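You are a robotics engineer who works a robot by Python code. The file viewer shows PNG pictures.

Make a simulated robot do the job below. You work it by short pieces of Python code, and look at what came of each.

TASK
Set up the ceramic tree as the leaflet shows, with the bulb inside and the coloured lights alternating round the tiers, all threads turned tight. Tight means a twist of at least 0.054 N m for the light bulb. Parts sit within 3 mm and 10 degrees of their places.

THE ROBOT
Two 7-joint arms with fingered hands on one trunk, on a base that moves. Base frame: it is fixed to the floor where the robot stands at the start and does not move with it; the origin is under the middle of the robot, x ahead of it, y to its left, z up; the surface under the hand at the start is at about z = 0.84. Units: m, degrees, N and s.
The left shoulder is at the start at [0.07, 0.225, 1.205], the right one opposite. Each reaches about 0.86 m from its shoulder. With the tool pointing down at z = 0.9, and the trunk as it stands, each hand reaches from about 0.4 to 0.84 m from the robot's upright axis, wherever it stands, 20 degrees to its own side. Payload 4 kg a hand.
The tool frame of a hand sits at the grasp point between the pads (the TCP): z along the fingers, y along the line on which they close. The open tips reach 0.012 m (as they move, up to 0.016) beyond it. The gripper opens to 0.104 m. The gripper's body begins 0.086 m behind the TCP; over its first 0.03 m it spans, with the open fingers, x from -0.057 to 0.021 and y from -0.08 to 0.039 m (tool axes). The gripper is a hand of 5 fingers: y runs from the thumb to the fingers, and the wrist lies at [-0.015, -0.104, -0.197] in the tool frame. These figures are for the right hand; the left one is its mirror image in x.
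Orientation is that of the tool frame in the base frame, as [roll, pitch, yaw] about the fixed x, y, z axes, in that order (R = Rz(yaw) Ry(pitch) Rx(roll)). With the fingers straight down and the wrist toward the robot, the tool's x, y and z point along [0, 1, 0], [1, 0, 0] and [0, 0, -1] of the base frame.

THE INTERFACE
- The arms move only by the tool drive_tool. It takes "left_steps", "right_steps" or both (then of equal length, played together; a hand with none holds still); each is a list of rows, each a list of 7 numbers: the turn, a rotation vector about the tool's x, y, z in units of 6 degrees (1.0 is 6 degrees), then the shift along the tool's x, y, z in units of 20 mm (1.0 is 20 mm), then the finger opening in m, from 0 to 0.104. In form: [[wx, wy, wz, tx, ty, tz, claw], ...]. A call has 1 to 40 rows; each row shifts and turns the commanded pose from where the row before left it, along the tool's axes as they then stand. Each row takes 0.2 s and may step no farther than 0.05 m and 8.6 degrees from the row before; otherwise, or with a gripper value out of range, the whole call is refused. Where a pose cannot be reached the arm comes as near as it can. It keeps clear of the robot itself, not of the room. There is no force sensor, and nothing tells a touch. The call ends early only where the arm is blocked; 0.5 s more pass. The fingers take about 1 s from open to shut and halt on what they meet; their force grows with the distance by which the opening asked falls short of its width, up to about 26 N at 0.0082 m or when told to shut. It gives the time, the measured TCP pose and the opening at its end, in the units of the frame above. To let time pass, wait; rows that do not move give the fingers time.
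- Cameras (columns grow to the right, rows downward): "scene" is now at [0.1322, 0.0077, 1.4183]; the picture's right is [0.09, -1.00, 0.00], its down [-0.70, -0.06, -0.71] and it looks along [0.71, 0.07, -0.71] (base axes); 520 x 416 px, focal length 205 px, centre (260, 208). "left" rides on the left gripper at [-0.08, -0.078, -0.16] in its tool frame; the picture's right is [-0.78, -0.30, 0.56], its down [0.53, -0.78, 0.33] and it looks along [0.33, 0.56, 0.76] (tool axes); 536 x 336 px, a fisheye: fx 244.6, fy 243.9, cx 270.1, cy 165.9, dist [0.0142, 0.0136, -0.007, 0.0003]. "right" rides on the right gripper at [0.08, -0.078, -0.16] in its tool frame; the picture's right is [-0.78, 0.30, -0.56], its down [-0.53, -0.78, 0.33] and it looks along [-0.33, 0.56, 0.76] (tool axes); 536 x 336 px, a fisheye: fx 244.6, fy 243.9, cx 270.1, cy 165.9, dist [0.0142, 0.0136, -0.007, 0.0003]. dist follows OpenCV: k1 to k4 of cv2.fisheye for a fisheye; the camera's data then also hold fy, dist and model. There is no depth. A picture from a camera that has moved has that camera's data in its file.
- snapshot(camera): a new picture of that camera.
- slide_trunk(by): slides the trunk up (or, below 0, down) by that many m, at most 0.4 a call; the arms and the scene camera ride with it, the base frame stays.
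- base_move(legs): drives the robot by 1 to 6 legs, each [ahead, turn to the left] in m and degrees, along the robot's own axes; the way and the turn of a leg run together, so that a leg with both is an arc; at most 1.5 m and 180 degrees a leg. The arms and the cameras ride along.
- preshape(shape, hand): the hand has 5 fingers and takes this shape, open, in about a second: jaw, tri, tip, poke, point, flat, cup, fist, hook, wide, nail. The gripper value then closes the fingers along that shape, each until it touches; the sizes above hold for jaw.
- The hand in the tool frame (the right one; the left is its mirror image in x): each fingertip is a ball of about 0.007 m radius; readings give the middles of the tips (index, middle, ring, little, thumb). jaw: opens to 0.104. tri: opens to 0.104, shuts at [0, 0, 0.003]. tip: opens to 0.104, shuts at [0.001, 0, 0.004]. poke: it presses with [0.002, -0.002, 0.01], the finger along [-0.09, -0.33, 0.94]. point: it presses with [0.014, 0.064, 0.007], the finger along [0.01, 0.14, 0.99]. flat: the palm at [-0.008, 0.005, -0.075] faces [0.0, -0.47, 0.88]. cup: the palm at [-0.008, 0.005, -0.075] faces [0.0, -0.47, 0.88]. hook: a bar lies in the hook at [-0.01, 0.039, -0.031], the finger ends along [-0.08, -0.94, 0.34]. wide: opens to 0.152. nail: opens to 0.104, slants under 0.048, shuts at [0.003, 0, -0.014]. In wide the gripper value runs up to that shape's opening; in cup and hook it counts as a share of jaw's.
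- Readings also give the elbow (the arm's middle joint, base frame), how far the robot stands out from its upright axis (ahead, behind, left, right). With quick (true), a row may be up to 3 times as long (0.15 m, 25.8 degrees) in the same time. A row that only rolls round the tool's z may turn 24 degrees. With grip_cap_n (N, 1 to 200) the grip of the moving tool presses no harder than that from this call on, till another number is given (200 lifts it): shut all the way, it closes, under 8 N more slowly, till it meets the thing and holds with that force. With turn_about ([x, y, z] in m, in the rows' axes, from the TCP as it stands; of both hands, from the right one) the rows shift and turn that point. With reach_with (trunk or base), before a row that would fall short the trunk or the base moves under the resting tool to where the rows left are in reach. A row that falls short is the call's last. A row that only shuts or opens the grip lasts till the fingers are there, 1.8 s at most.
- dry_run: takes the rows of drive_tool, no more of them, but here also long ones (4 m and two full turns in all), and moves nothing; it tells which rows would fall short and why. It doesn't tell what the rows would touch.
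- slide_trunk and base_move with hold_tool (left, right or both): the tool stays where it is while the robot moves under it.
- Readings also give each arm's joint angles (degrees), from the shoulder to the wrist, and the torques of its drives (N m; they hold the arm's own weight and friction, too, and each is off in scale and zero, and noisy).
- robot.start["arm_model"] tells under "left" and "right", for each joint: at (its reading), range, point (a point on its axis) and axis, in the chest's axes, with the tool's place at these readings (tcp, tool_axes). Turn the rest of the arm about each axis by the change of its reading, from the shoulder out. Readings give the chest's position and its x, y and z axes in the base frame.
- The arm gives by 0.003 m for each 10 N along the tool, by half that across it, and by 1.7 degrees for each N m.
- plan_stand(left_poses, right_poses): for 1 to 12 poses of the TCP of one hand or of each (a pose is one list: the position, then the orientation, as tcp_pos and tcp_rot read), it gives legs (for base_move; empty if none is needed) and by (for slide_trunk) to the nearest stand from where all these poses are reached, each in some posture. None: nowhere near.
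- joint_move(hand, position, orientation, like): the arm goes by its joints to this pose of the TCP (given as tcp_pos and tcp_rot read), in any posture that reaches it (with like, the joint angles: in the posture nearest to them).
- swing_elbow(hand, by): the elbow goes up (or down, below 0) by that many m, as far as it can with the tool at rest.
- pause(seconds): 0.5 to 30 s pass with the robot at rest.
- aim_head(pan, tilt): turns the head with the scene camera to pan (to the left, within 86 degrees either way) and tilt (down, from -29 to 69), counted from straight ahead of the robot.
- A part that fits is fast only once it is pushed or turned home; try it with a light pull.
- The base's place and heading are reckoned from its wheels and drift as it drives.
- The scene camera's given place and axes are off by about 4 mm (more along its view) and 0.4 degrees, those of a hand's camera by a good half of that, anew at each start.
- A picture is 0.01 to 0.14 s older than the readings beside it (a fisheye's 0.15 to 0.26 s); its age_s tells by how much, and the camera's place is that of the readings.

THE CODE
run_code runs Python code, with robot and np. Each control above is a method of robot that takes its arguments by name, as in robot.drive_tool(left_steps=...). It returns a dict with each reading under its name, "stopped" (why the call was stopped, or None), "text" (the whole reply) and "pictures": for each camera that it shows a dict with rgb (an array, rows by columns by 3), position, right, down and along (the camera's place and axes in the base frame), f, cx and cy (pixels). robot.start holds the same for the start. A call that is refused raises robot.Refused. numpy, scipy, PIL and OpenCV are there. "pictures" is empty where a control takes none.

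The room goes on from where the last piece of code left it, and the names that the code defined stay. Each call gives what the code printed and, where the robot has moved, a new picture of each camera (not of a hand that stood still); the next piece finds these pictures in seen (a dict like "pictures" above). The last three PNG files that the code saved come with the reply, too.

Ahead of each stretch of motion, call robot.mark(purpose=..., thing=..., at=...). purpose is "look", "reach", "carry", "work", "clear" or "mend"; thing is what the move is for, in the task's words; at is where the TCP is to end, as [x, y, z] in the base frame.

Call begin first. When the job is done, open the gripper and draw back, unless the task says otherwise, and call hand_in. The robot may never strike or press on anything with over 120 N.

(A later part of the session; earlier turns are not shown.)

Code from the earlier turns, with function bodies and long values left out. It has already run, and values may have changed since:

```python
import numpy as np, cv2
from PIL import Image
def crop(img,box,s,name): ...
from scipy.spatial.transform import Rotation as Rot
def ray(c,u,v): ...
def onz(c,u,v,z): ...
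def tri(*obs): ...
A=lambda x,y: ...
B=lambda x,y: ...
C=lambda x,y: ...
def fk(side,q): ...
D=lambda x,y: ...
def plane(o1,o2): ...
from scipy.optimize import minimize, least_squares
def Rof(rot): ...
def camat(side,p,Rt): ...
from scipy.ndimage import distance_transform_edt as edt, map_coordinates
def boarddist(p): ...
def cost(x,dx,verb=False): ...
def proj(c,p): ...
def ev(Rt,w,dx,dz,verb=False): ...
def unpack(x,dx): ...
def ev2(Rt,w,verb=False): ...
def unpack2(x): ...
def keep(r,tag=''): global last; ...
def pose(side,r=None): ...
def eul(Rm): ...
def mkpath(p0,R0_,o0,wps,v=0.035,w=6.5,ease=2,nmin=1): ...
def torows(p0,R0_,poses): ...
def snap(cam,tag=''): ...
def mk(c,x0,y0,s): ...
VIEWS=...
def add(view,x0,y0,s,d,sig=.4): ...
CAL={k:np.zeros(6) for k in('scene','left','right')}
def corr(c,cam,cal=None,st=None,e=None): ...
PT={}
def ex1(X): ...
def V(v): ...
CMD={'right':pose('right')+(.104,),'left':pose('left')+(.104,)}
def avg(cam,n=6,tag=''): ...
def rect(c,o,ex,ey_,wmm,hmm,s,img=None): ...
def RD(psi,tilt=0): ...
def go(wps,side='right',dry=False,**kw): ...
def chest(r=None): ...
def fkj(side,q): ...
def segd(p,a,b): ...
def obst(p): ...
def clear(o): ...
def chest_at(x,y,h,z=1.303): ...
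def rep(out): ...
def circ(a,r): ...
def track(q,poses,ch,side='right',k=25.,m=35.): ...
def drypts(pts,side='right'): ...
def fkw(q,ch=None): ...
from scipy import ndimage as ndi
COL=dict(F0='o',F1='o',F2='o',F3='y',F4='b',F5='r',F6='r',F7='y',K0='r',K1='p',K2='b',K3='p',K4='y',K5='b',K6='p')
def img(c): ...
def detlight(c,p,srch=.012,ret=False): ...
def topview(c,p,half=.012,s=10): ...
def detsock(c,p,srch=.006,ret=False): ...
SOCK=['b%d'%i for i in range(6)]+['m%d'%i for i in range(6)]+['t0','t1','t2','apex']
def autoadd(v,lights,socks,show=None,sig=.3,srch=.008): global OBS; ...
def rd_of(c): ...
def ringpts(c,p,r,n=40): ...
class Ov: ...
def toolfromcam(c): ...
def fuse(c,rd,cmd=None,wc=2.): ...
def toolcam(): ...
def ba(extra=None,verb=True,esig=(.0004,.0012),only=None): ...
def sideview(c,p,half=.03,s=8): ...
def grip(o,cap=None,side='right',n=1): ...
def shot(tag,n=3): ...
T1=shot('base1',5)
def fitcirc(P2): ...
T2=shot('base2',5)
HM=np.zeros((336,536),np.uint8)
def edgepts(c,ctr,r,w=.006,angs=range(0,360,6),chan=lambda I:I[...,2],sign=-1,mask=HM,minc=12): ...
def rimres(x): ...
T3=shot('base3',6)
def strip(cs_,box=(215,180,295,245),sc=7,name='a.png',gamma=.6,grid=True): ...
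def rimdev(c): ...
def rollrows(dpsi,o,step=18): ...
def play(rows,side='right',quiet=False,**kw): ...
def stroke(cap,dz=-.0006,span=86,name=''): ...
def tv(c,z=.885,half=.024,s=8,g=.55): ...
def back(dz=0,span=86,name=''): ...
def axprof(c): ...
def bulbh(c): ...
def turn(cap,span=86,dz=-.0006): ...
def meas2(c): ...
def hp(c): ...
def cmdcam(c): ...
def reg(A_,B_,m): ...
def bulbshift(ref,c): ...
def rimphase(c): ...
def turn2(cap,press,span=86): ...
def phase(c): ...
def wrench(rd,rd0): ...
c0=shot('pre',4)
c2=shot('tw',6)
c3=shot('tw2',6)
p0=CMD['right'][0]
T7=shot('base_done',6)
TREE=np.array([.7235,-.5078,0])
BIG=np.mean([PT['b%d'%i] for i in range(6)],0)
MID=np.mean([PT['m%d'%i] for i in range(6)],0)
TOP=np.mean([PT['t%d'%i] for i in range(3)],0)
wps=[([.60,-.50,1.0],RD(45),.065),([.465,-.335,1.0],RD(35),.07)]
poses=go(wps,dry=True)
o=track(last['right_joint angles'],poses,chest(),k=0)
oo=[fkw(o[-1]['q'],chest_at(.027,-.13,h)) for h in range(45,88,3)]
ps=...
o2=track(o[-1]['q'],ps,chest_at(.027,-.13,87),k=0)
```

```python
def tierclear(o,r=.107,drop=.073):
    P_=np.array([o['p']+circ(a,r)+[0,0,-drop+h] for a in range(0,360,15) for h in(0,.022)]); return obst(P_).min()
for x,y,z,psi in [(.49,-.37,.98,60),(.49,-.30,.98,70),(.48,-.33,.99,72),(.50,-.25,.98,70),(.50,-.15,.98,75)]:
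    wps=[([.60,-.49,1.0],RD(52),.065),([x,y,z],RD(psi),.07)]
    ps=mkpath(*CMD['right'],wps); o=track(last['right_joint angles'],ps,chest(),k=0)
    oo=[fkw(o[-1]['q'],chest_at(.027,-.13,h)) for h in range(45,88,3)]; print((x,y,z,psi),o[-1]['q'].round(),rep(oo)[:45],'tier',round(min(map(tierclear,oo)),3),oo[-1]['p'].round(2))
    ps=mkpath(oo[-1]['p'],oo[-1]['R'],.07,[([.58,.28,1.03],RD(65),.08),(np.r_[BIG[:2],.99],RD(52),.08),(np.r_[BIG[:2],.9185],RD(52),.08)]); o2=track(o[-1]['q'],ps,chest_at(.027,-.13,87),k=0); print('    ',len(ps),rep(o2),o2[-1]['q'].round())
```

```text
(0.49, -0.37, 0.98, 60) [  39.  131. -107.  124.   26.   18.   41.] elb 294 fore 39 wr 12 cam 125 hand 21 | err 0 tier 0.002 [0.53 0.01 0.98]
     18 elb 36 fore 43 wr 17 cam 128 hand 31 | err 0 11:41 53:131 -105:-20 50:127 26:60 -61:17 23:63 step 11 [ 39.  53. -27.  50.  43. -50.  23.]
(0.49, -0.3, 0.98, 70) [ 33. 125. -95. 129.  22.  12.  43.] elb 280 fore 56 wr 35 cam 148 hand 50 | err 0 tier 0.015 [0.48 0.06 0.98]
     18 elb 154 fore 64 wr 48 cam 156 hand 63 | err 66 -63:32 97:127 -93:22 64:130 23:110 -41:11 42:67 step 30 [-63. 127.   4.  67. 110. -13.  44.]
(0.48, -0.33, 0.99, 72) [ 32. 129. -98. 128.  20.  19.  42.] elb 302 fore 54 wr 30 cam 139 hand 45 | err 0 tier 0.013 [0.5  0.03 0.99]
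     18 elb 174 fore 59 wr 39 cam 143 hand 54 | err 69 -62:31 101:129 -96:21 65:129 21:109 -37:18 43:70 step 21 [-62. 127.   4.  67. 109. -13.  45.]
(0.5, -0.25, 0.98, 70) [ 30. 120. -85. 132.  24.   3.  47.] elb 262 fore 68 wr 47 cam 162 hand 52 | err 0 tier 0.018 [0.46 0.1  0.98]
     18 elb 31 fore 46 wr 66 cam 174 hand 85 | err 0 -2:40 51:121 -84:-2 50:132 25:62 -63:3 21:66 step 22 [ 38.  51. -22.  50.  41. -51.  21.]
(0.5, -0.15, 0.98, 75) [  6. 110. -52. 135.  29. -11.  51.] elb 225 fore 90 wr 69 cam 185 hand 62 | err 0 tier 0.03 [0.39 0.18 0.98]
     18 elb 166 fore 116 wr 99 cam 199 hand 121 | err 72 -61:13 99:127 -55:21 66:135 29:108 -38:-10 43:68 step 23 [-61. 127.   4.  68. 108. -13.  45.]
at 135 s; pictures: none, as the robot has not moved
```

```python
def check(wps,**kw):
    poses=go(wps,dry=True,**kw); o=track(last['right_joint angles'],poses,chest(),k=0); print('  ',rep(o),o[-1]['q'].round()); return o
wps=[([.62,-.485,.99],RD(50),.04),([.53,-.31,.965],RD(45),.03),([.522,-.05,.96],RD(40),.03),([.56,.25,1.02],RD(50),.075)]
o=check(wps,v=.04)
robot.mark(purpose='reach',thing='big tier',at=[.695,.432,.9185])
if max(x['err'] for x in o)<.005 and min(min(clear(x).values()) for x in o)>.015:
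    r=go(wps,v=.04); print(r['right_elbow'])
    U1=shot('pre_turn',3)
```

```text
24 rows: every row is in reach
   elb 126 fore 113 wr 72 cam 117 hand 20 | err 0 22:94 28:127 -125:-89 66:138 20:58 -60:47 45:91 step 11 [  94.   28. -112.   87.   58.  -52.   70.]
t 140.5 stopped None pos [0.5609 0.2506 1.0202] err mm [0.9 0.6 0.2] deg [-0.2  0.1 -0. ] open 0.0731 q [91.2, 29.0, -107.0, 86.8, 56.7, -54.6, 68.0]
[0.5475, -0.1344, 1.3024]
at 140 s; pictures: scene, right
```

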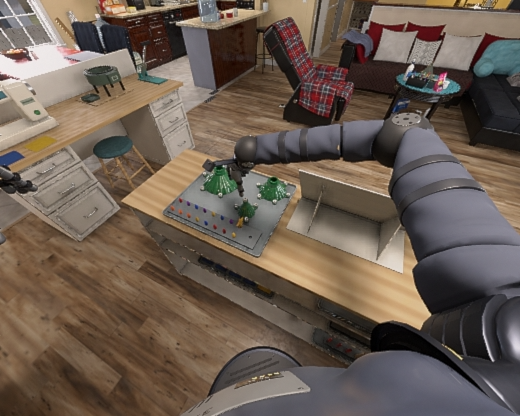

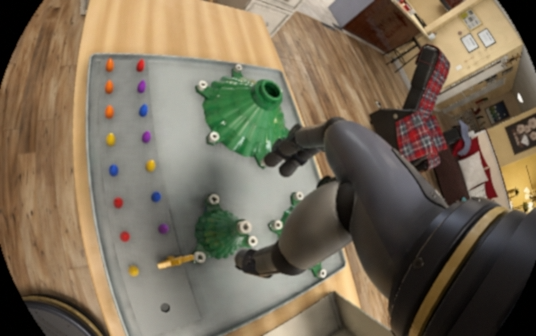

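```python
VIEWS['U1']=dict(c=U1,cam='right',stand=2); autoadd('U1',list(COL),SOCK,srch=.004)
r=keep(robot.base_move(legs=[[0,36]],hold_tool='right')); print(r['text'])
U2=avg('right',4,'turned'); fuse(U2,last)
```

```text
U1 23 of 23 median mm [-0.2 -1. ]
time: 146.3
left_tcp_pos: [-0.1939, 0.3848, 1.2404]
left_tcp_rot: [-179.8, 0.2, 169.8]
left_opening: 0.1037
left_shape: jaw
left_fingertips: [[-0.006, 0.0577, 0.0025], [0.011, 0.0592, 0.0043], [0.0278, 0.0595, -0.0002], [0.0432, 0.0569, -0.0193], [0.0, -0.0601, 0.002]]
left_joint angles: [57.3, 59.9, -20.4, 123.9, 67.6, -107.3, 41.4]
left_joint torques: [10.02, 5.06, 6.38, -0.31, -0.52, 0.64, 0.04]
left_elbow: [-0.4327, 0.1818, 1.2293]
right_tcp_pos: [0.5676, 0.2426, 1.0194]
right_tcp_rot: [179.7, -0.1, 139.2]
right_opening: 0.0732
right_shape: tri
right_fingertips: [[0.0086, 0.0456, 0.0044], [-0.0089, 0.0451, 0.004], [-0.024, -0.0062, -0.0545], [-0.0357, -0.0094, -0.0623], [0.0002, -0.0445, 0.0025]]
right_joint angles: [91.9, 89.0, -109.0, 117.7, 44.6, -60.2, 75.0]
right_joint torques: [6.9, -1.03, 6.21, -0.48, -0.56, 0.26, -0.06]
right_elbow: [0.5909, -0.133, 1.2985]
trunk travel left (down, up): [-0.8, 0.14]
robot x, y, heading: [0.0242, -0.1293, 80.2]
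stands out: [0.543, 0.27, 0.588, 0.62]
chest position: [0.0282, -0.1293, 1.3051]
chest axes: [[0.1775, 0.9841, -0.0002], [-0.9841, 0.1775, 0.0003], [0.0003, 0.0002, 1.0]]
head pan, tilt: [-17.0, 50.1]
at 146 s; pictures: scene, right, left
```

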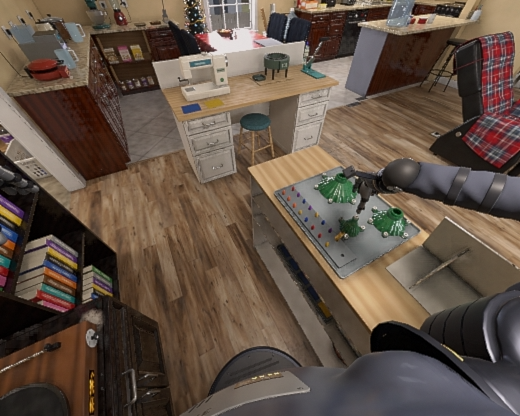

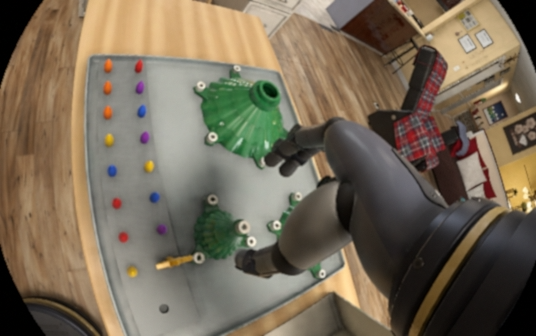

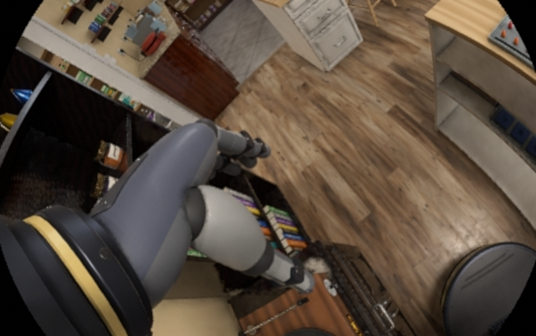

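```python
ODO=[np.eye(3),np.zeros(3)]
def W_(p,Rm): return ODO[0]@p+ODO[1],ODO[0]@Rm
def rawpose(side,r): return np.array(r[side+'_tcp_pos']),Rof(r[side+'_tcp_rot'])
def pose(side,r=None): return W_(*rawpose(side,r or last))
def chest(r=None):
    r=r or last; return W_(np.array(r['chest position']),np.array(r['chest axes']).T)
def settool(c,p,Rt):
    k=camat('right',p,Rt); c.update({n:k[n] for n in('position','right','down','along')}); c['tool']=(p,Rt); return c
def fuse(c,rd,cmd=None,wc=1.):
    if 'raw' not in c: c['raw']={k:np.array(c[k]) for k in('position','right','down','along')}
    L=[W_(*toolfromcam(c['raw'])),pose('right',rd)]+([cmd[:2]] if cmd is not None else []); w=[1,1,wc][:len(L)]
    return settool(c,np.average([x[0] for x in L],0,w),Rot.from_matrix([x[1] for x in L]).mean(w).as_matrix())
def K(c): return corr(c,'right')
def detect(c,lights=(),socks=(),srch=.006,tol=2.5):
    k=K(c); d={}
    for n in lights:
        q=detlight(k,PT[n],srch+.003)
        if q is not None: d[n]=q
    for n in socks:
        q=detsock(k,PT[n],srch)
        if q is not None: d[n]=q
    if len(d)>3:
        e={n:(onz(k,*q,PT[n][2])-PT[n])[:2]*1e3 for n,q in d.items()}; med=np.median(list(e.values()),0); d={n:q for n,q in d.items() if np.linalg.norm(e[n]-med)<tol}
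    return d
def pnp(c,d,sp=(.01,.01,.0004),sr=(.0012,.0012,.02),sig=.2,verb=True):
    p0,Rr=c['tool']; X=np.array([PT[n] for n in d]); uv=np.array(list(d.values()))
    def f(x):
        k=corr(camat('right',p0+x[:3],Rot.from_rotvec(x[3:]).as_matrix()@Rr),'right'); return np.r_[((proj(k,X)-uv)/sig).ravel(),x/np.r_[sp,sr]]
    s=least_squares(f,np.zeros(6),x_scale=.001,loss='soft_l1',f_scale=1.5); x=s.x
    if verb: print('pnp n',len(d),'d mm',(x[:3]*1e3).round(1),'deg',np.degrees(x[3:]).round(2),'rms px',round(float(np.sqrt(np.mean(s.fun[:-6]**2))*sig),2))
    return p0+x[:3],Rot.from_rotvec(x[3:]).as_matrix()@Rr
def reloc(c,lights,socks):
    p0,Rr=c['tool']
    for srch,tol in((.011,5),(.004,2)):
        p,Rm=pnp(c,detect(c,lights,socks,srch,tol)); settool(c,p,Rm)
    th=Rot.from_matrix(Rm@Rr.T).as_rotvec()[2]; Rz=Rot.from_rotvec([0,0,th]).as_matrix(); t=p-Rz@p0; t[2]=0
    ODO[0],ODO[1]=Rz@ODO[0],Rz@ODO[1]+t
    psi=eul(Rm)[2]-90; Rl=RD(psi); tilt=np.degrees(Rot.from_matrix(Rm@Rl.T).as_rotvec())
    CMD['right']=(p,Rm if np.abs(tilt).max()>.25 else Rl,CMD['right'][2]); print('ODO',ODO[1][:2]*1e3,eul(ODO[0])[2].round(2),'pose',p,'psi',round(psi,2),'tilt',tilt.round(2))
sd=ba(ex1,verb=False)
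BIG=np.mean([PT['b%d'%i] for i in range(6)],0); MID=np.mean([PT['m%d'%i] for i in range(6)],0); TOP=np.mean([PT['t%d'%i] for i in range(3)],0); print(BIG,PT['bneck'],PT['F7'],CAL['right'][:3]*1e3)
reloc(U2,list(COL),SOCK)
wps=[(np.r_[BIG[:2]-[.03,.04],1.0],RD(52),.078),(np.r_[BIG[:2],.965],RD(52),.078)]
o=check(wps)
if max(x['err'] for x in o)<.005:
    r=go(wps); U3=shot('pre_big',4); pnp(U3,detect(U3,list(COL),SOCK)); crop(U3['rgb'],(130,110,360,336),4,'a.png')
```

```text
[0.6948 0.4324 0.8658] [0.6938 0.4313 0.9321] [0.4581 0.2166 0.868 ] [ 1.3306  3.5405 -1.5299]
pnp n 24 d mm [-5.3  6.1  0.1] deg [-0.02 -0.01  0.67] rms px 0.11
pnp n 24 d mm [-0.  0.  0.] deg [-0.02 -0.   -0.  ] rms px 0.11
ODO [-2.4484 -0.531 ] 0.67 pose [0.5621 0.2494 1.0195] psi 49.91 tilt [ 0.2  -0.18  0.  ]
9 rows: every row is in reach
   elb 107 fore 105 wr 114 cam 225 hand 125 | err 0 82:92 53:88 -109:-107 49:116 46:79 -60:-36 37:74 step 12 [  82.   53. -107.   49.   79.  -36.   37.]
t 148.5 stopped None pos [0.6949 0.431  0.9669] err mm [ 0.2 -1.4  1.9] deg [ 0.2  0.1 -0.1] open 0.0756 q [81.0, 53.8, -105.2, 49.3, 77.9, -36.8, 37.4]
code30:11: RuntimeWarning: invalid value encountered in sqrt
  n=w/(w.sum(2,keepdims=True)+20); bg=np.median(n.reshape(-1,3),0); ch=np.linalg.norm(n-bg,axis=2)*np.sqrt(w.sum(2)/300)
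pnp n 9 d mm [ 0.6 -0.2  1.3] deg [ 0.01  0.07 -0.01] rms px 0.15
at 149 s; pictures: scene, right, a.png
```

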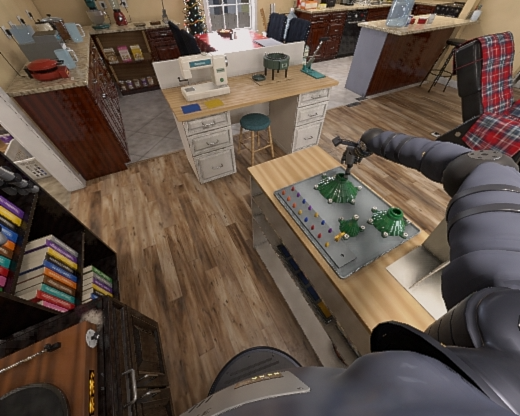

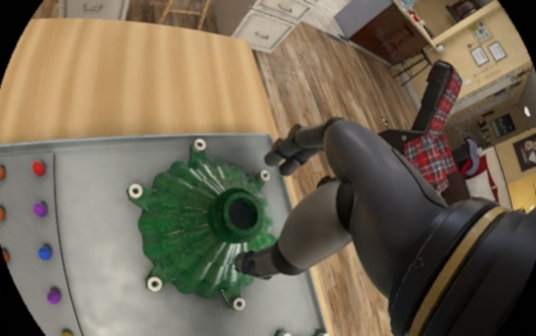

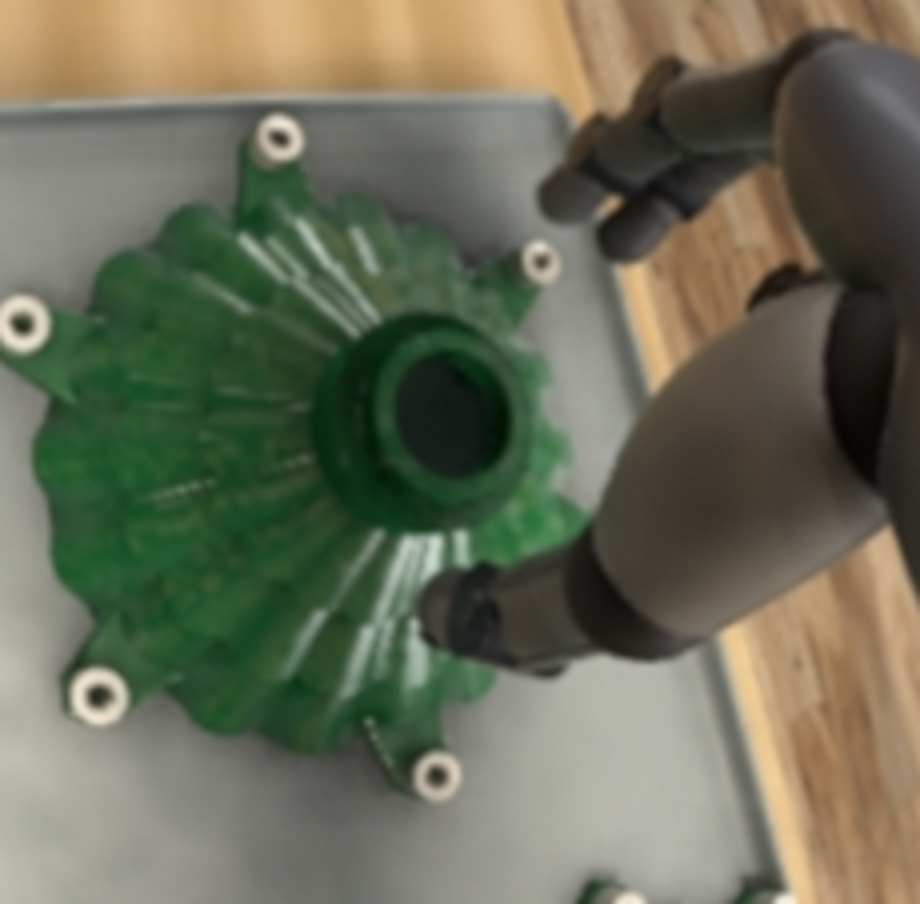

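```python
def blend(target=None,g=.4,gr=.35):
    p,Rm,o=CMD['right']; pm,Rr=target or pose('right')
    CMD['right']=(p+g*(pm-p),Rot.from_rotvec(gr*Rot.from_matrix(Rr@Rm.T).as_rotvec()).as_matrix()@Rm,o)
blend(pnp(U3,detect(U3,list(COL),SOCK),verb=False),.7,.8)
Rg=RD(52); pg=np.r_[BIG[:2],.9185]-Rg@[0,.0005,0]
r=go([(pg,Rg,.074)],v=.018)
U4=shot('big_open',3)
r=grip(0,cap=200)
U5=shot('big_closed',3)
robot.mark(purpose='carry',thing='big tier',at=[.7235,-.508,.952])
r=go([(pg+[-.003,-.003,.04],Rg,0)],v=.015); print((np.array(r['right_fingertips'])[[0,1,4]]*1e3).round(1).tolist(),wrench(last,U4['rd']))
U6=shot('big_lift',4)
strip([U4,U5,U6],box=(120,110,340,336),sc=2,grid=False,gamma=.8)
```

```text
t 149.8 stopped None pos [0.6938 0.4319 0.9183] err mm [-0.6 -0.2 -0.2] deg [ 0.2 -0.  -0.1] open 0.0733 q [74.3, 49.9, -103.5, 42.7, 79.4, -31.8, 35.8]
t 151.3 open 0.0455 tips [[8.3, 29.7, 4.3], [-9.4, 30.9, 4.3], [-0.4, -29.7, 3.0]] 
t 152.8 stopped None pos [0.6902 0.4304 0.9588] err mm [-1.2  1.4  0.3] deg [ 0.2 -0.2 -0.3] open 0.0407 q [80.2, 54.1, -105.7, 50.8, 75.9, -35.9, 40.2]
[[8.3, 29.7, 4.3], [-9.0, 29.6, 4.1], [-0.4, -29.7, 3.0]] (array([-1.1, -0.8,  4.8]), array([-0.04 , -0.018,  0.082]))
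at 153 s; pictures: scene, right, a.png
```

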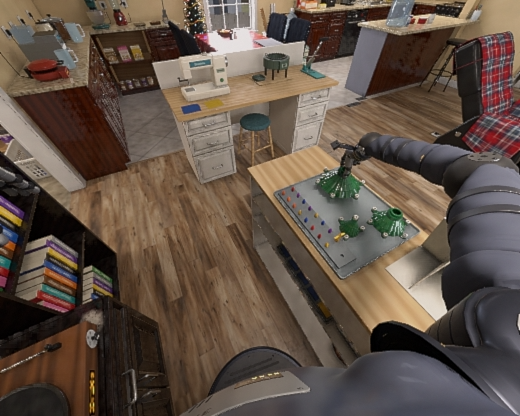

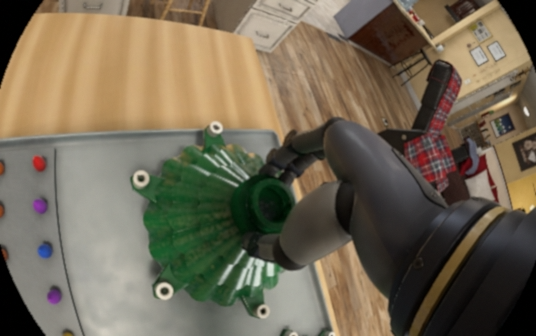

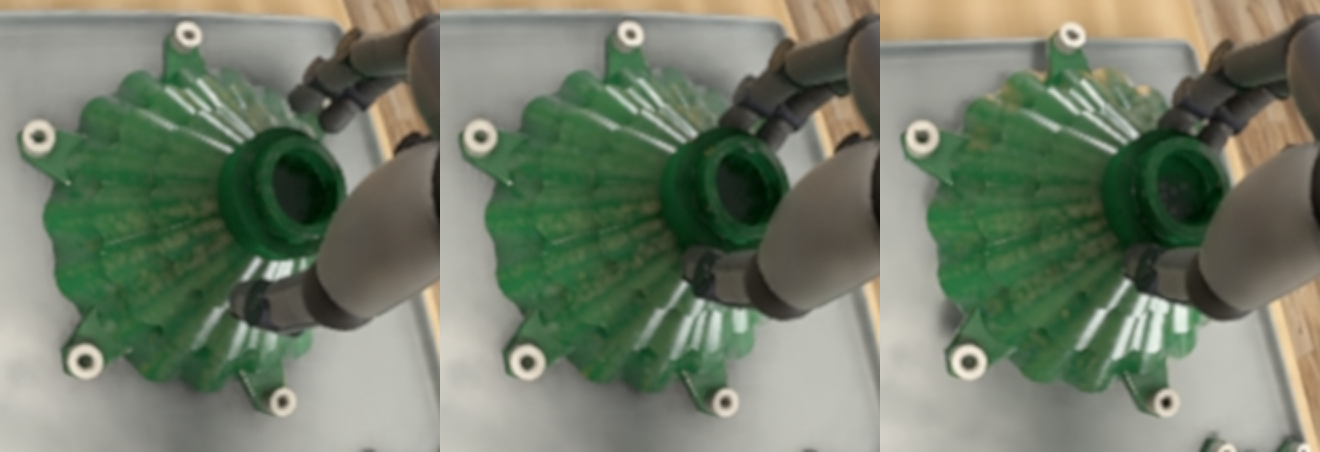

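```python
def inhand(c,model,T0,srch=.006,sp=(.002,.002,.002),sr=(.03,.03,.05),pivot=np.zeros(3)):
    """model: dict name->point in part frame; T0=(p,R) part in tool frame; fits part pose in the tool frame"""
    k=K(c); pt,Rt=c['tool']; T=T0
    for it in range(2):
        d={}
        for n,x in model.items():
            w=pt+Rt@(T[0]+T[1]@x); uv=proj(k,w).round().astype(int)
            if 0<=uv[0]<536 and 0<=uv[1]<336 and not HM[uv[1],uv[0]]:
                q=detsock(k,w,srch if it==0 else .003)
                if q is not None: d[n]=q
        X=np.array([model[n] for n in d]); uv=np.array(list(d.values())); tc=toolcam()
        def ap(x):
            Rx=Rot.from_rotvec(x[3:]).as_matrix(); return Rx@(T0[0]-pivot)+pivot+x[:3],Rx@T0[1]
        def f(x):
            p,Rm=ap(x); return np.r_[((proj(tc,X@Rm.T+p)-uv)/.15).ravel(),x/np.r_[sp,sr]]
        s=least_squares(f,np.zeros(6),x_scale=.001); T=ap(s.x)
    print('inhand',list(d),'shift',(s.x[:3]*1e3).round(1),'rot',np.degrees(s.x[3:]).round(2),'rms',round(float(np.sqrt(np.mean(s.fun[:-6]**2))*.15),2)); return T
MB={'b%d'%i:circ(-149.1+60*i,.0981) for i in range(6)}   # part frame: origin at centre of the sockets' top plane, axes as on the tray
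T0=(Rg.T@(BIG-pg),Rg.T)
for c in (U4,U5,U6): TB=inhand(c,MB,T0)
print('part origin in tool',TB[0]*1e3,'axis',TB[1][:,2])
def platecorner(c,z=.8445,verb=True):
    k=K(c); I=cv2.GaussianBlur(img(c)[...,2]/ (img(c)[...,0]+1)*255,(0,0),.5); out=[]
    for o,t,n,rng_ in((np.array([.6025,-.3593,z]),np.array([-.025,1,0.]),np.array([-1,-.025,0.]),(.008,.075)),(np.array([.6025,-.3593,z]),np.array([1,.025,0.]),np.array([.025,-1,0.]),(.008,.14))):
        pts=[]
        for s_ in np.linspace(*rng_,25):
            rr=np.linspace(-.008,.008,81); uv=proj(k,o+t*s_+np.outer(rr,n))
            if uv.min()<2 or uv[:,0].max()>533 or uv[:,1].max()>333: continue
            pr=map_coordinates(I,[uv[:,1],uv[:,0]],order=3); g=-np.gradient(ndi.gaussian_filter1d(pr,2)); i=g[3:-3].argmax()+3
            if i in(3,77) or g[i]<.5: continue
            pts.append((s_,np.interp(i+.5*(g[i-1]-g[i+1])/(g[i-1]-2*g[i]+g[i+1]),range(81),rr)))
        pts=np.array(pts); out.append((np.median(pts[:,1])*1e3,np.std(pts[:,1])*1e3,len(pts)) if len(pts)>5 else (np.nan,0,0))
    return np.array([-out[0][0],-out[1][0]]).round(2),np.round([out[0][1],out[1][1]],2)
for c in (T1,T2,T3,T7): print('plate',platecorner(c))
k=K(T7); e=edgepts(k,TREE+[0,0,.849],.0853,angs=range(0,360,3)); print('rim',fitcirc(np.array([onz(k,*uv,.849)[:2] for uv in e])))
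wps=[([.66,.39,1.02],RD(52),0),([.535,.24,1.04],RD(52),0)]
o=check(wps,v=.03)
r=go(wps,v=.03)
r=keep(robot.base_move(legs=[[0,-36]],hold_tool='right')); print(r['robot x, y, heading'],r['right_joint angles'],r['right_elbow'],r['stopped'])
U7=avg('right',4,'turned_back'); fuse(U7,last)
reloc(U7,list(COL),[n for n in SOCK if n[0]!='b'])
TB=inhand(U7,MB,T0)
```

```text
inhand ['b0', 'b1', 'b4', 'b5'] shift [ 0.4 -1.3  1.4] rot [-0.05 -0.1  -0.1 ] rms 0.06
inhand ['b0', 'b1', 'b4', 'b5'] shift [-0.4 -1.1  0. ] rot [ 0.04  0.02 -0.2 ] rms 0.05
inhand ['b0', 'b1', 'b4', 'b5'] shift [-1.1 -0.9  0.1] rot [ 0.01 -0.13 -0.08] rms 0.02
part origin in tool [-1.1787 -0.3616 52.8366] axis [ 0.0023  0.0002 -1.    ]
plate (array([-2.06, -2.1 ]), array([0.16, 0.64]))
plate (array([-2.39, -2.04]), array([0.08, 0.8 ]))
plate (array([-2.03, -0.88]), array([0.07, 0.89]))
plate (array([-2.76,  0.79]), array([0.08, 0.71]))
rim (array([ 0.7241, -0.5081]), np.float64(0.0858257471798101), np.float64(0.00048770495081381244))
12 rows: every row is in reach
   elb 107 fore 107 wr 129 cam 240 hand 126 | err 0 81:94 55:90 -108:-106 53:124 46:75 -64:-37 41:75 step 8 [  94.   90. -108.  124.   46.  -64.   75.]
t 155.9 stopped None pos [0.5345 0.2406 1.0376] err mm [-0.5  0.6 -2.4] deg [ 0.1 -0.2 -0.2] open 0.0406 q [87.6, 90.4, -102.3, 123.7, 44.8, -64.0, 75.4]
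[0.0276, -0.1269, 44.6] [87.7, 31.5, -99.3, 93.9, 52.7, -61.6, 67.3] [0.5513, -0.1466, 1.2927] None
pnp n 11 d mm [ 6.9 -7.2 -0.5] deg [-0.04  0.02 -0.75] rms px 0.42
pnp n 12 d mm [ 0.3 -0.1 -0.2] deg [0.02 0.04 0.04] rms px 0.14
ODO [ 1.7237 -1.1502] -0.04 pose [0.5367 0.2393 1.0371] psi 51.72 tilt [-0.27 -0.22 -0.  ]
inhand ['b0', 'b1', 'b4', 'b5'] shift [-0.9 -1.1  0.7] rot [-0.06  0.72 -0.09] rms 0.05
at 162 s; pictures: scene, right, left
```

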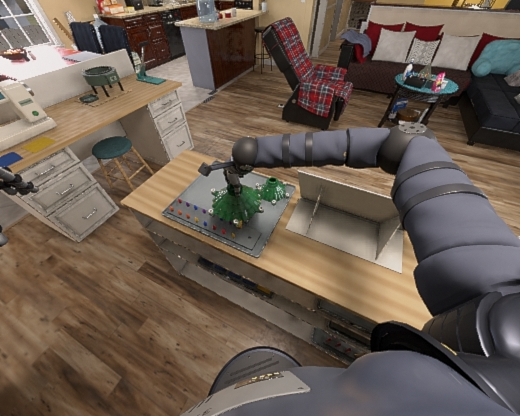

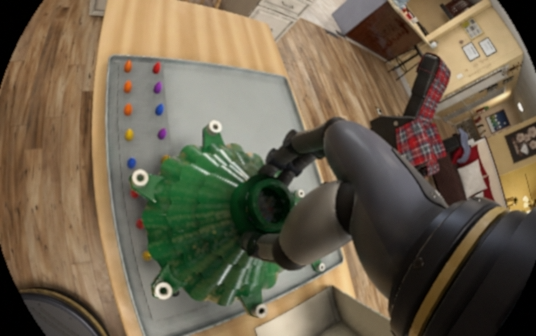

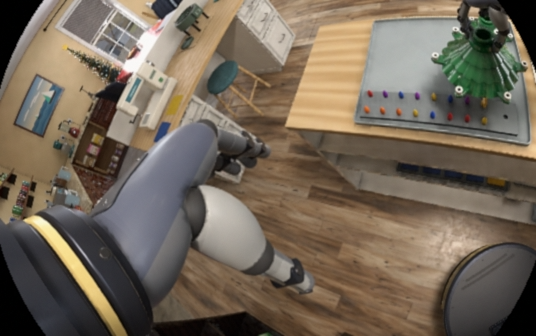

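```python
TREE=np.array([.7241,-.5081,0])
def place_pose(T,world_p,yaw_off,psi=None):
    """tool pose that puts the part's origin at world_p, upright, turned by yaw_off from its tray heading"""
    Rp=Rot.from_euler('z',yaw_off,degrees=True).as_matrix(); Rt=Rp@T[1].T
    return np.array(world_p)-Rt@T[0],Rt
pa,Ra=place_pose(TB,TREE+[0,0,.982],0); print(pa,eul(Ra))
wps=[([.503,.08,1.005],RD(55),0),([.497,-.08,.995],RD(57),0),([.503,-.31,1.0],RD(55),0),([.565,-.495,1.025],RD(53),0),(pa,Ra,0)]
o=check(wps,v=.032); print('tier clear',[round(float(tierclear(x))*1e3) for x in o])
```

```text
[ 0.7237 -0.5071  1.0354] [-179.944     0.7174  141.9093]
31 rows: every row is in reach
   elb 111 fore 126 wr 99 cam 135 hand 55 | err 0 -8:88 33:131 -112:-76 64:143 33:68 -62:57 8:74 step 16 [ -8. 113. -76.  64.  39.  57.  64.]
tier clear [119, 109, 101, 94, 84, 64, 47, 36, 31, 32, 37, 49, 67, 71, 52, 40, 34, 34, 38, 47, 62, 80, 87, 89, 82, 67, 52, 41, 37, 35, 35]
at 162 s; pictures: scene
```

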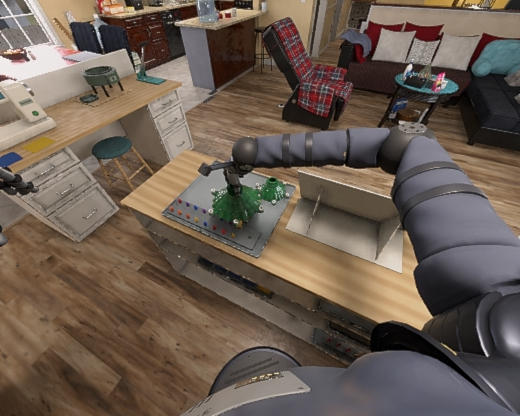

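```python
wps=[([.508,.08,1.0],RD(52),0),([.503,-.08,.985],RD(52),0),([.508,-.31,.99],RD(50),0),([.575,-.495,1.025],RD(50),0),(pa,Ra,0)]
o=check(wps,v=.032); tc_=min(tierclear(x) for x in o); print('tier clear',tc_)
if tc_>.02 and max(x['err'] for x in o)<.01:
    robot.mark(purpose='carry',thing='big tier',at=[.724,-.507,.952])
    r=go(wps,v=.032); print(r['right_elbow'])
    U8=shot('big_above',5); S7=avg('scene',6,'big_above'); TB=inhand(U8,MB,T0)
    def planerect(c,x0,x1,y0,y1,z,s=2): return rect(K(c),np.array([x1,y1,z]),np.array([0,-1.,0]),np.array([-1.,0,0]),(y1-y0)*1e3,(x1-x0)*1e3,s)
    Image.fromarray(np.hstack([planerect(c,.56,.83,-.42,-.22,.844,3) for c in(T7,U8)])).save('a.png')
    Ov(S7,(410,180,520,300),8,gamma=.8).save('b.png')
```

```text
31 rows: every row is in reach
   elb 110 fore 124 wr 97 cam 135 hand 48 | err 0 2:88 33:132 -112:-79 64:142 28:52 -63:55 27:76 step 10 [  2. 113. -79.  64.  30.  55.  68.]
tier clear 0.023351956230552515
t 168.8 stopped None pos [ 0.7241 -0.5077  1.0339] err mm [ 0.3 -0.5 -1.5] deg [-0.   0.  -0.1] open 0.04 q [6.1, 112.4, -79.5, 63.9, 26.5, 53.9, 70.1]
[0.4469, -0.4668, 1.4137]
inhand ['b0', 'b1', 'b4', 'b5'] shift [-1.1 -0.3  0.6] rot [ 0.47  0.69 -0.68] rms 0.07
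at 169 s; pictures: scene, right, a.png, b.png
```

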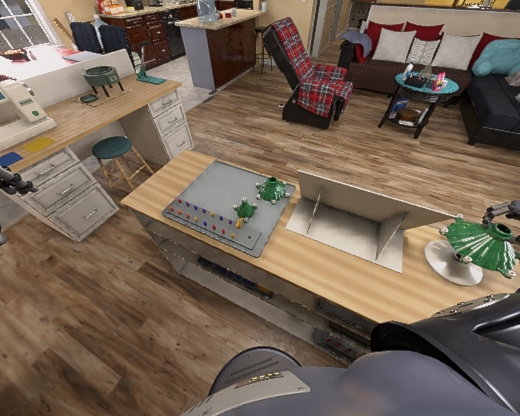

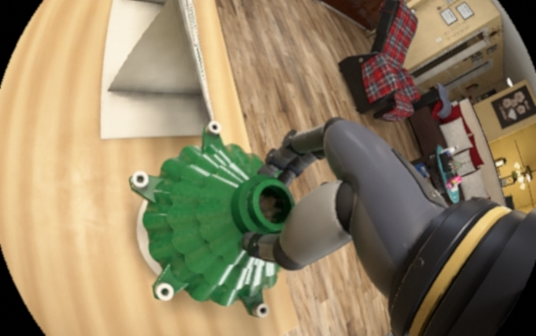

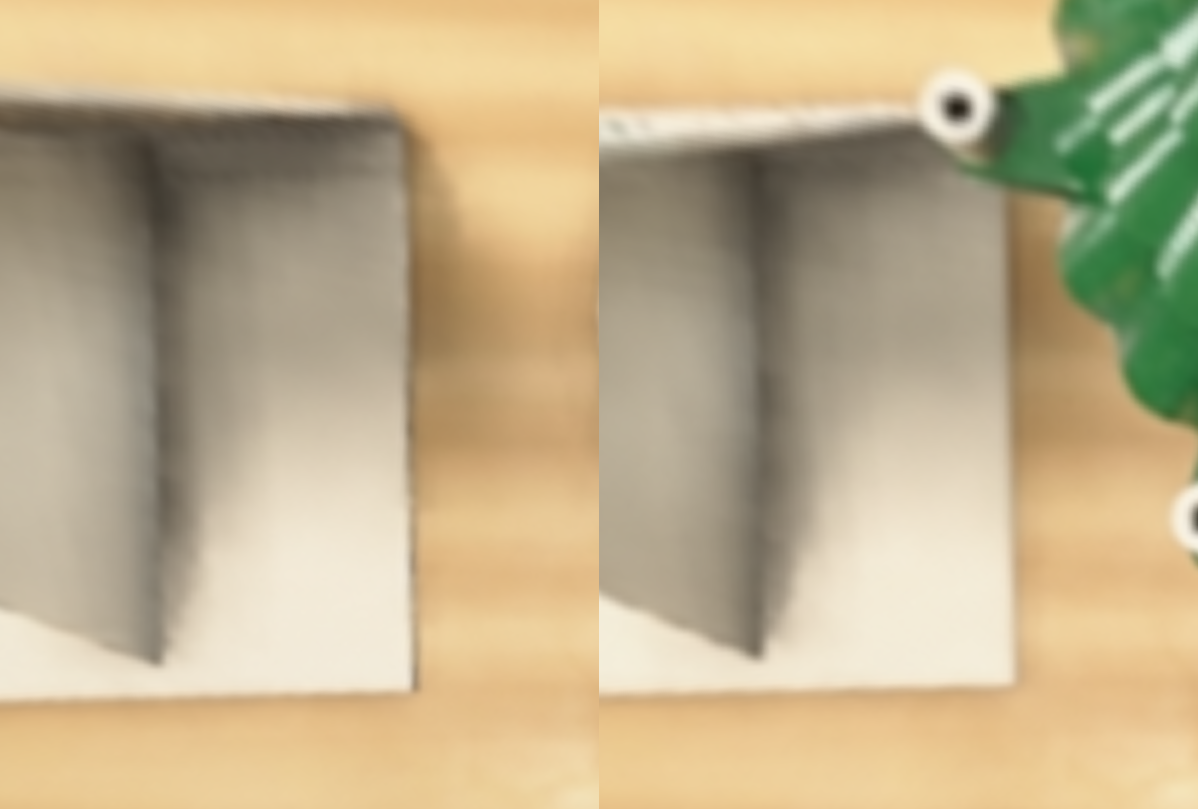

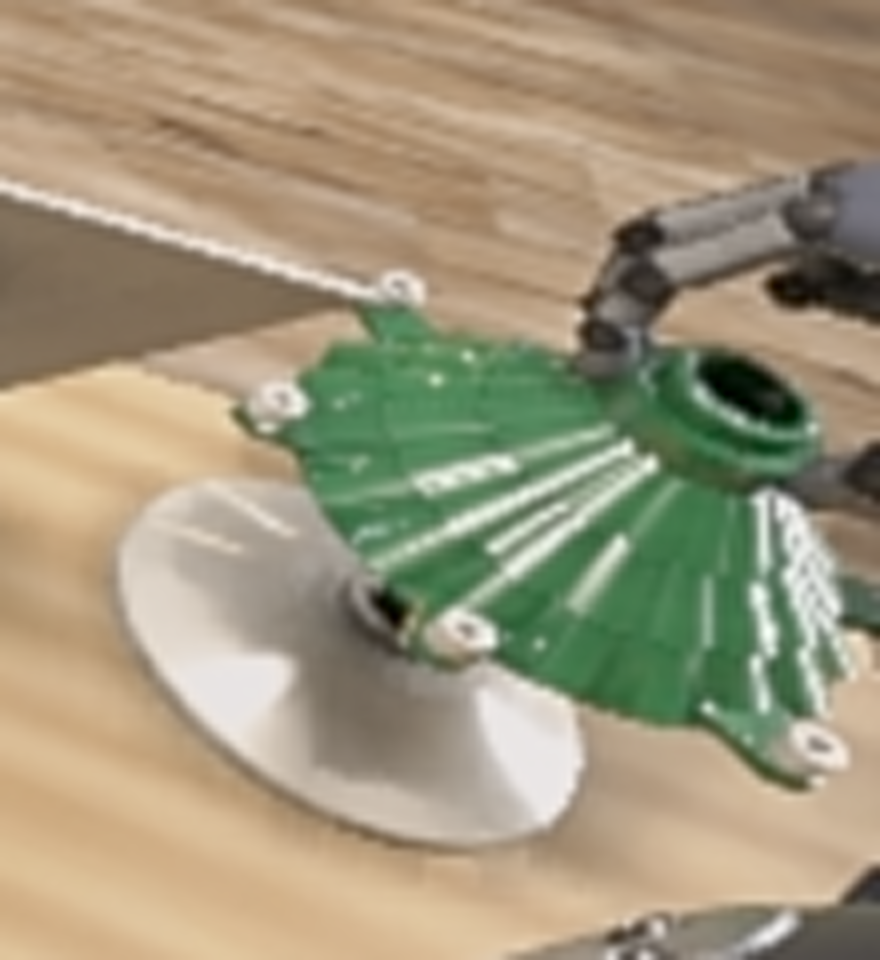

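```python
def plateshift(c,ref=None,box=(.575,.66,-.385,-.25),z=.844):
    ref=ref or T7
    f=lambda c_:(lambda t:cv2.GaussianBlur((t[...,2]/(t[...,0]+1)*100+t.mean(2)*.15).astype(np.float32),(0,0),2.5))(planerect(c_,*box,z,2).astype(np.float32))
    a,b=f(ref),f(c); Wm=np.eye(2,3,dtype=np.float32); cc,Wm=cv2.findTransformECC(a,b,Wm,cv2.MOTION_TRANSLATION,(3,100,1e-6),None,1)
    return np.array([Wm[1,2],Wm[0,2],0])/2e3,cc   # add to the picture's tool position
for c in (T2,T3,U8): print(plateshift(c))
sh_,_=plateshift(U8); blend((U8['tool'][0]+sh_,U8['tool'][1]),1.,.6); print(CMD['right'][0])
pa,Ra=place_pose(TB,TREE+[0,0,.916],-.5)
r=go([(pa+[0,0,.045],Ra,0),(pa,Ra,0)],v=.014)
U9=shot('big_low',5); TB=inhand(U9,MB,T0); sh_,cc=plateshift(U9); print(sh_,cc,'part at',U9['tool'][0]+sh_+U9['tool'][1]@TB[0],wrench(last,U8['rd']))
S8=avg('scene',6,'big_low'); Ov(S8,(410,180,520,300),8,gamma=.8).save('b.png'); crop(U9['rgb'],(110,100,340,336),4,'a.png')
```

```text
(array([-0.0004,  0.0021,  0.    ]), 0.9944405581457634)
(array([-0.0007,  0.0012,  0.    ]), 0.9791029124262569)
(array([-0.0019,  0.0009,  0.    ]), 0.9918504770970525)
[ 0.7225 -0.5065  1.0347]
t 170.5 stopped None pos [ 0.7248 -0.5088  0.9687] err mm [ 1.6 -1.2 -0.6] deg [-0.1  0.   0.1] open 0.0401 q [7.8, 103.8, -82.0, 59.4, 28.6, 50.8, 66.0]
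inhand ['b0', 'b1', 'b4', 'b5'] shift [-1.1 -0.5  0.7] rot [0.36 0.36 0.6 ] rms 0.04
[-0.0016  0.0008  0.    ] 0.9534664542469528 part at [ 0.7243 -0.5085  0.9157] (array([-0.1,  0.1, -0.3]), array([-0.022,  0.019,  0.001]))
at 170 s; pictures: scene, right, b.png, a.png
```

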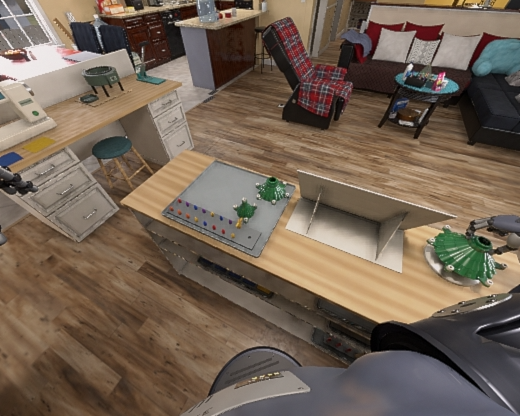

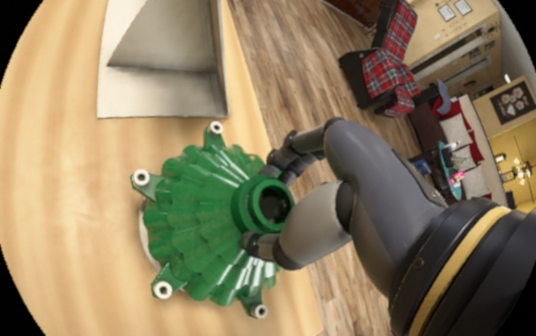

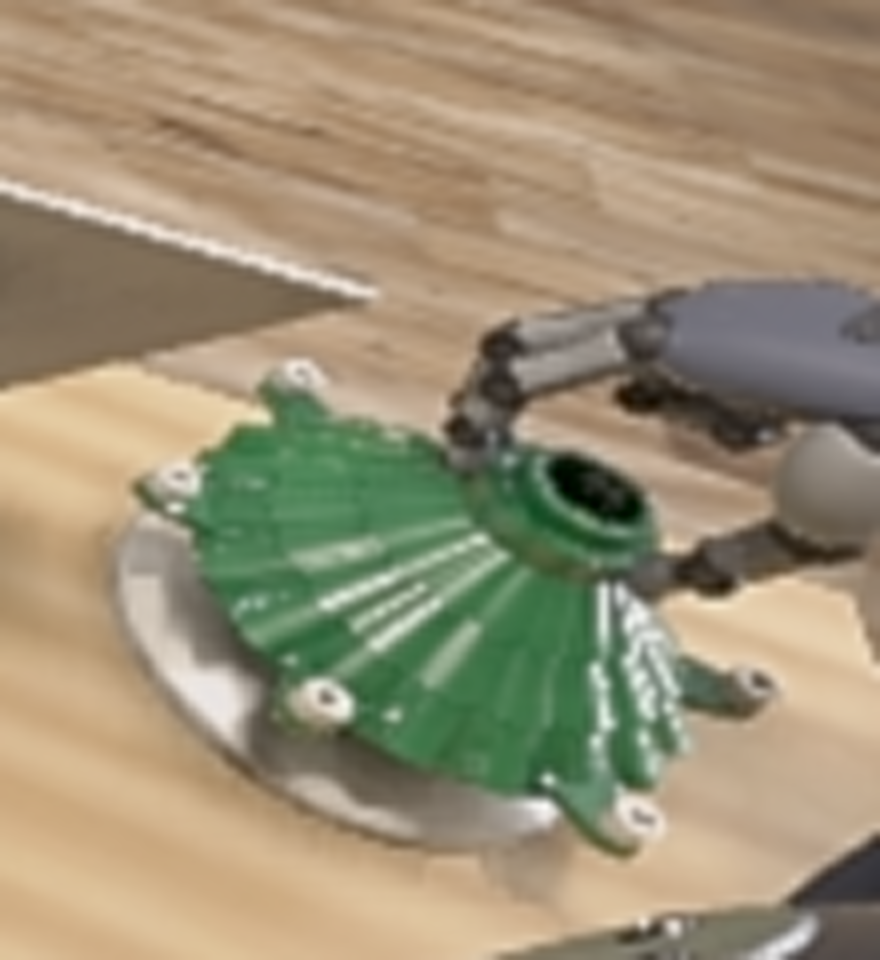

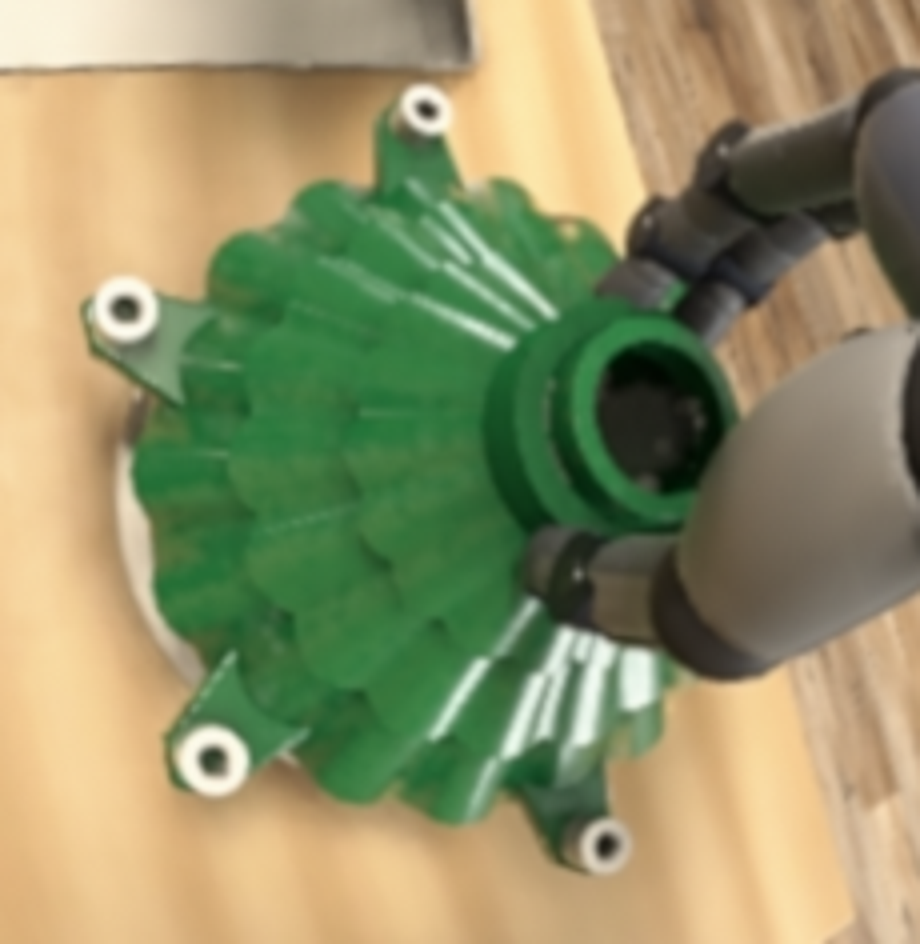

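```python
def down(dz,o=0,v=.004,dxy=(0,0)):
    return go([(CMD['right'][0]+[dxy[0],dxy[1],-dz],CMD['right'][1],o)],v=v,ease=0,quiet=True)
def partpose(c,model,T0_,ref=None):
    T=inhand(c,model,T0_); sh_,cc=plateshift(c,ref); p=c['tool'][0]+sh_+c['tool'][1]@T[0]; Rp=c['tool'][1]@T[1]
    print('   part at',p,'rot',eul(Rp).round(1),'z err',round((pose('right')[0][2]-CMD['right'][0][2])*1e3,1),'F',wrench(last,U9['rd'])[0]); return T,p
for dz in (.012,.006):
    down(dz,dxy=(0,.0003 if dz>.01 else 0)); c=shot('big_down',4); T_,p_=partpose(c,MB,T0)
    if pose('right')[0][2]-CMD['right'][0][2]>.0015: break
```

```text
inhand ['b0', 'b1', 'b4', 'b5'] shift [-1.3 -0.2  0.6] rot [0.83 1.98 0.26] rms 0.06
   part at [ 0.723  -0.5078  0.9037] rot [ 0.5  1.3 -1.3] z err -0.2 F [ 0.2  0.2 -0.4]
inhand ['b0', 'b1', 'b4', 'b5'] shift [-1.3 -0.4  0.3] rot [1.03 1.42 0.13] rms 0.06
   part at [ 0.7228 -0.5074  0.8996] rot [-0.   0.9 -1.2] z err 1.6 F [ 1.1  0.1 -3.3]
at 172 s; pictures: scene, right
```

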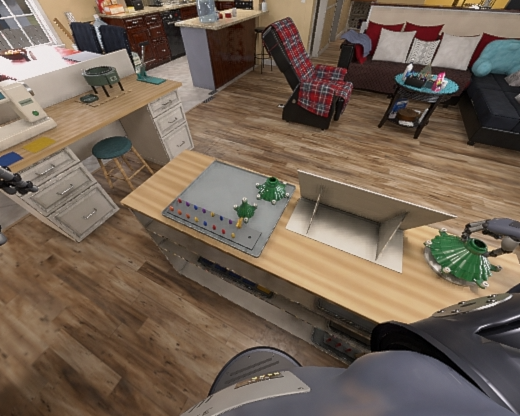

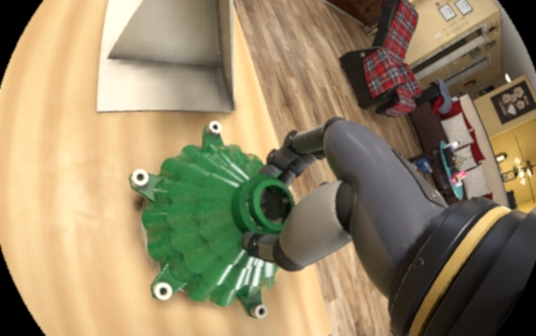

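```python
robot.mark(purpose='work',thing='big tier',at=[.724,-.508,.95])
down(.0035,v=.002); c=shot('big_press',4); T_,p_=partpose(c,MB,T0); U10=c
S9=avg('scene',6,'big_press'); Ov(S9,(410,200,520,300),8,gamma=.8).save('b.png')
```

```text
inhand ['b0', 'b1', 'b4', 'b5'] shift [-1.1 -0.3  0.1] rot [0.93 0.97 0.25] rms 0.09
   part at [ 0.723  -0.507   0.8984] rot [-0.2  0.4 -1.3] z err 5.0 F [ 2.8 -1.3 -7.9]
at 173 s; pictures: scene, b.png
```

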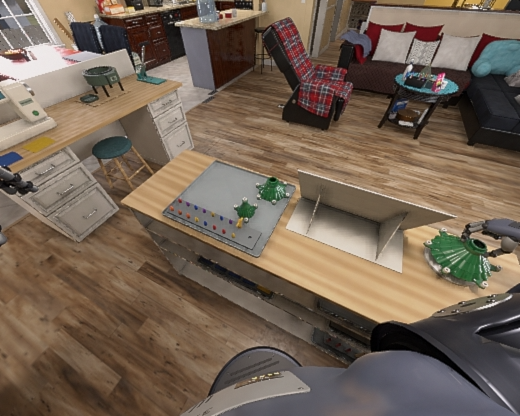

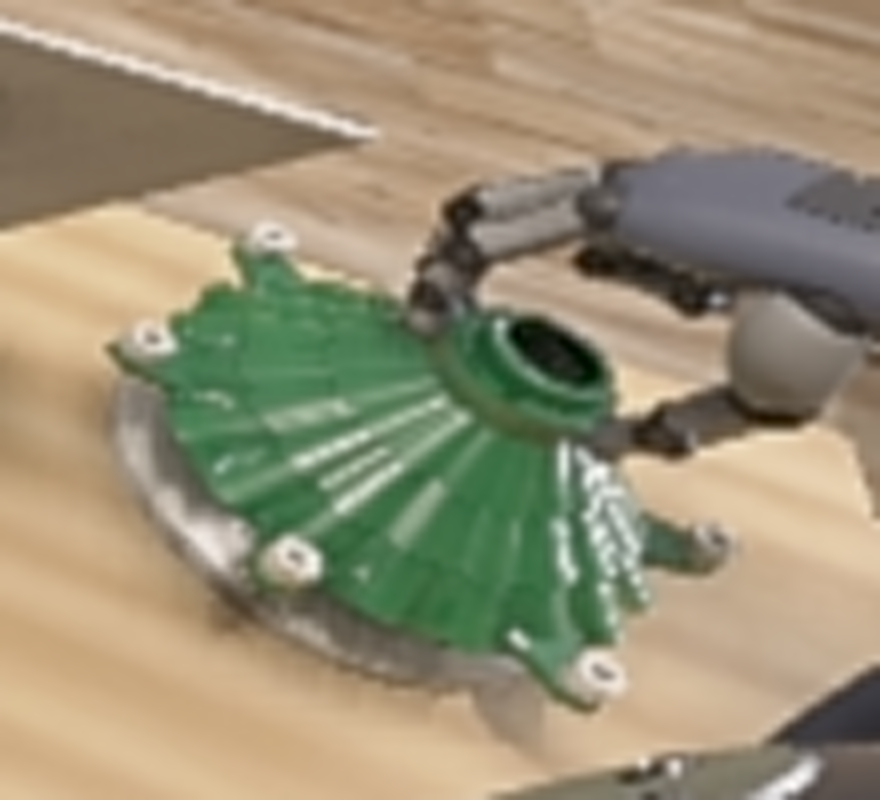

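```python
down(.004,v=.002); c=shot('big_press2',4); T_,p_=partpose(c,MB,T0)
zc=CMD['right'][0][2]
down(-.0125,v=.003); c=shot('big_pull',4); T_,p_=partpose(c,MB,T0)
S10=avg('scene',6,'big_pull'); Image.fromarray(np.hstack([Ov(s_,(415,215,515,295),7,gamma=.8).im for s_ in(S9,S10)])).save('b.png')
```

```text
inhand ['b0', 'b1', 'b4', 'b5'] shift [-1.2 -0.4 -0.4] rot [0.99 0.86 0.24] rms 0.07
   part at [ 0.723  -0.506   0.8968] rot [-0.3  0.2 -1.3] z err 8.5 F [  3.5  -0.9 -12.9]
inhand ['b0', 'b1', 'b4', 'b5'] shift [-1.7 -0.6  0.2] rot [ 0.76  2.5  -1.12] rms 0.11
   part at [ 0.7231 -0.5088  0.9034] rot [0.9 1.5 0. ] z err -0.1 F [-0.4 -0.1  0.5]
at 175 s; pictures: scene, right, b.png
```

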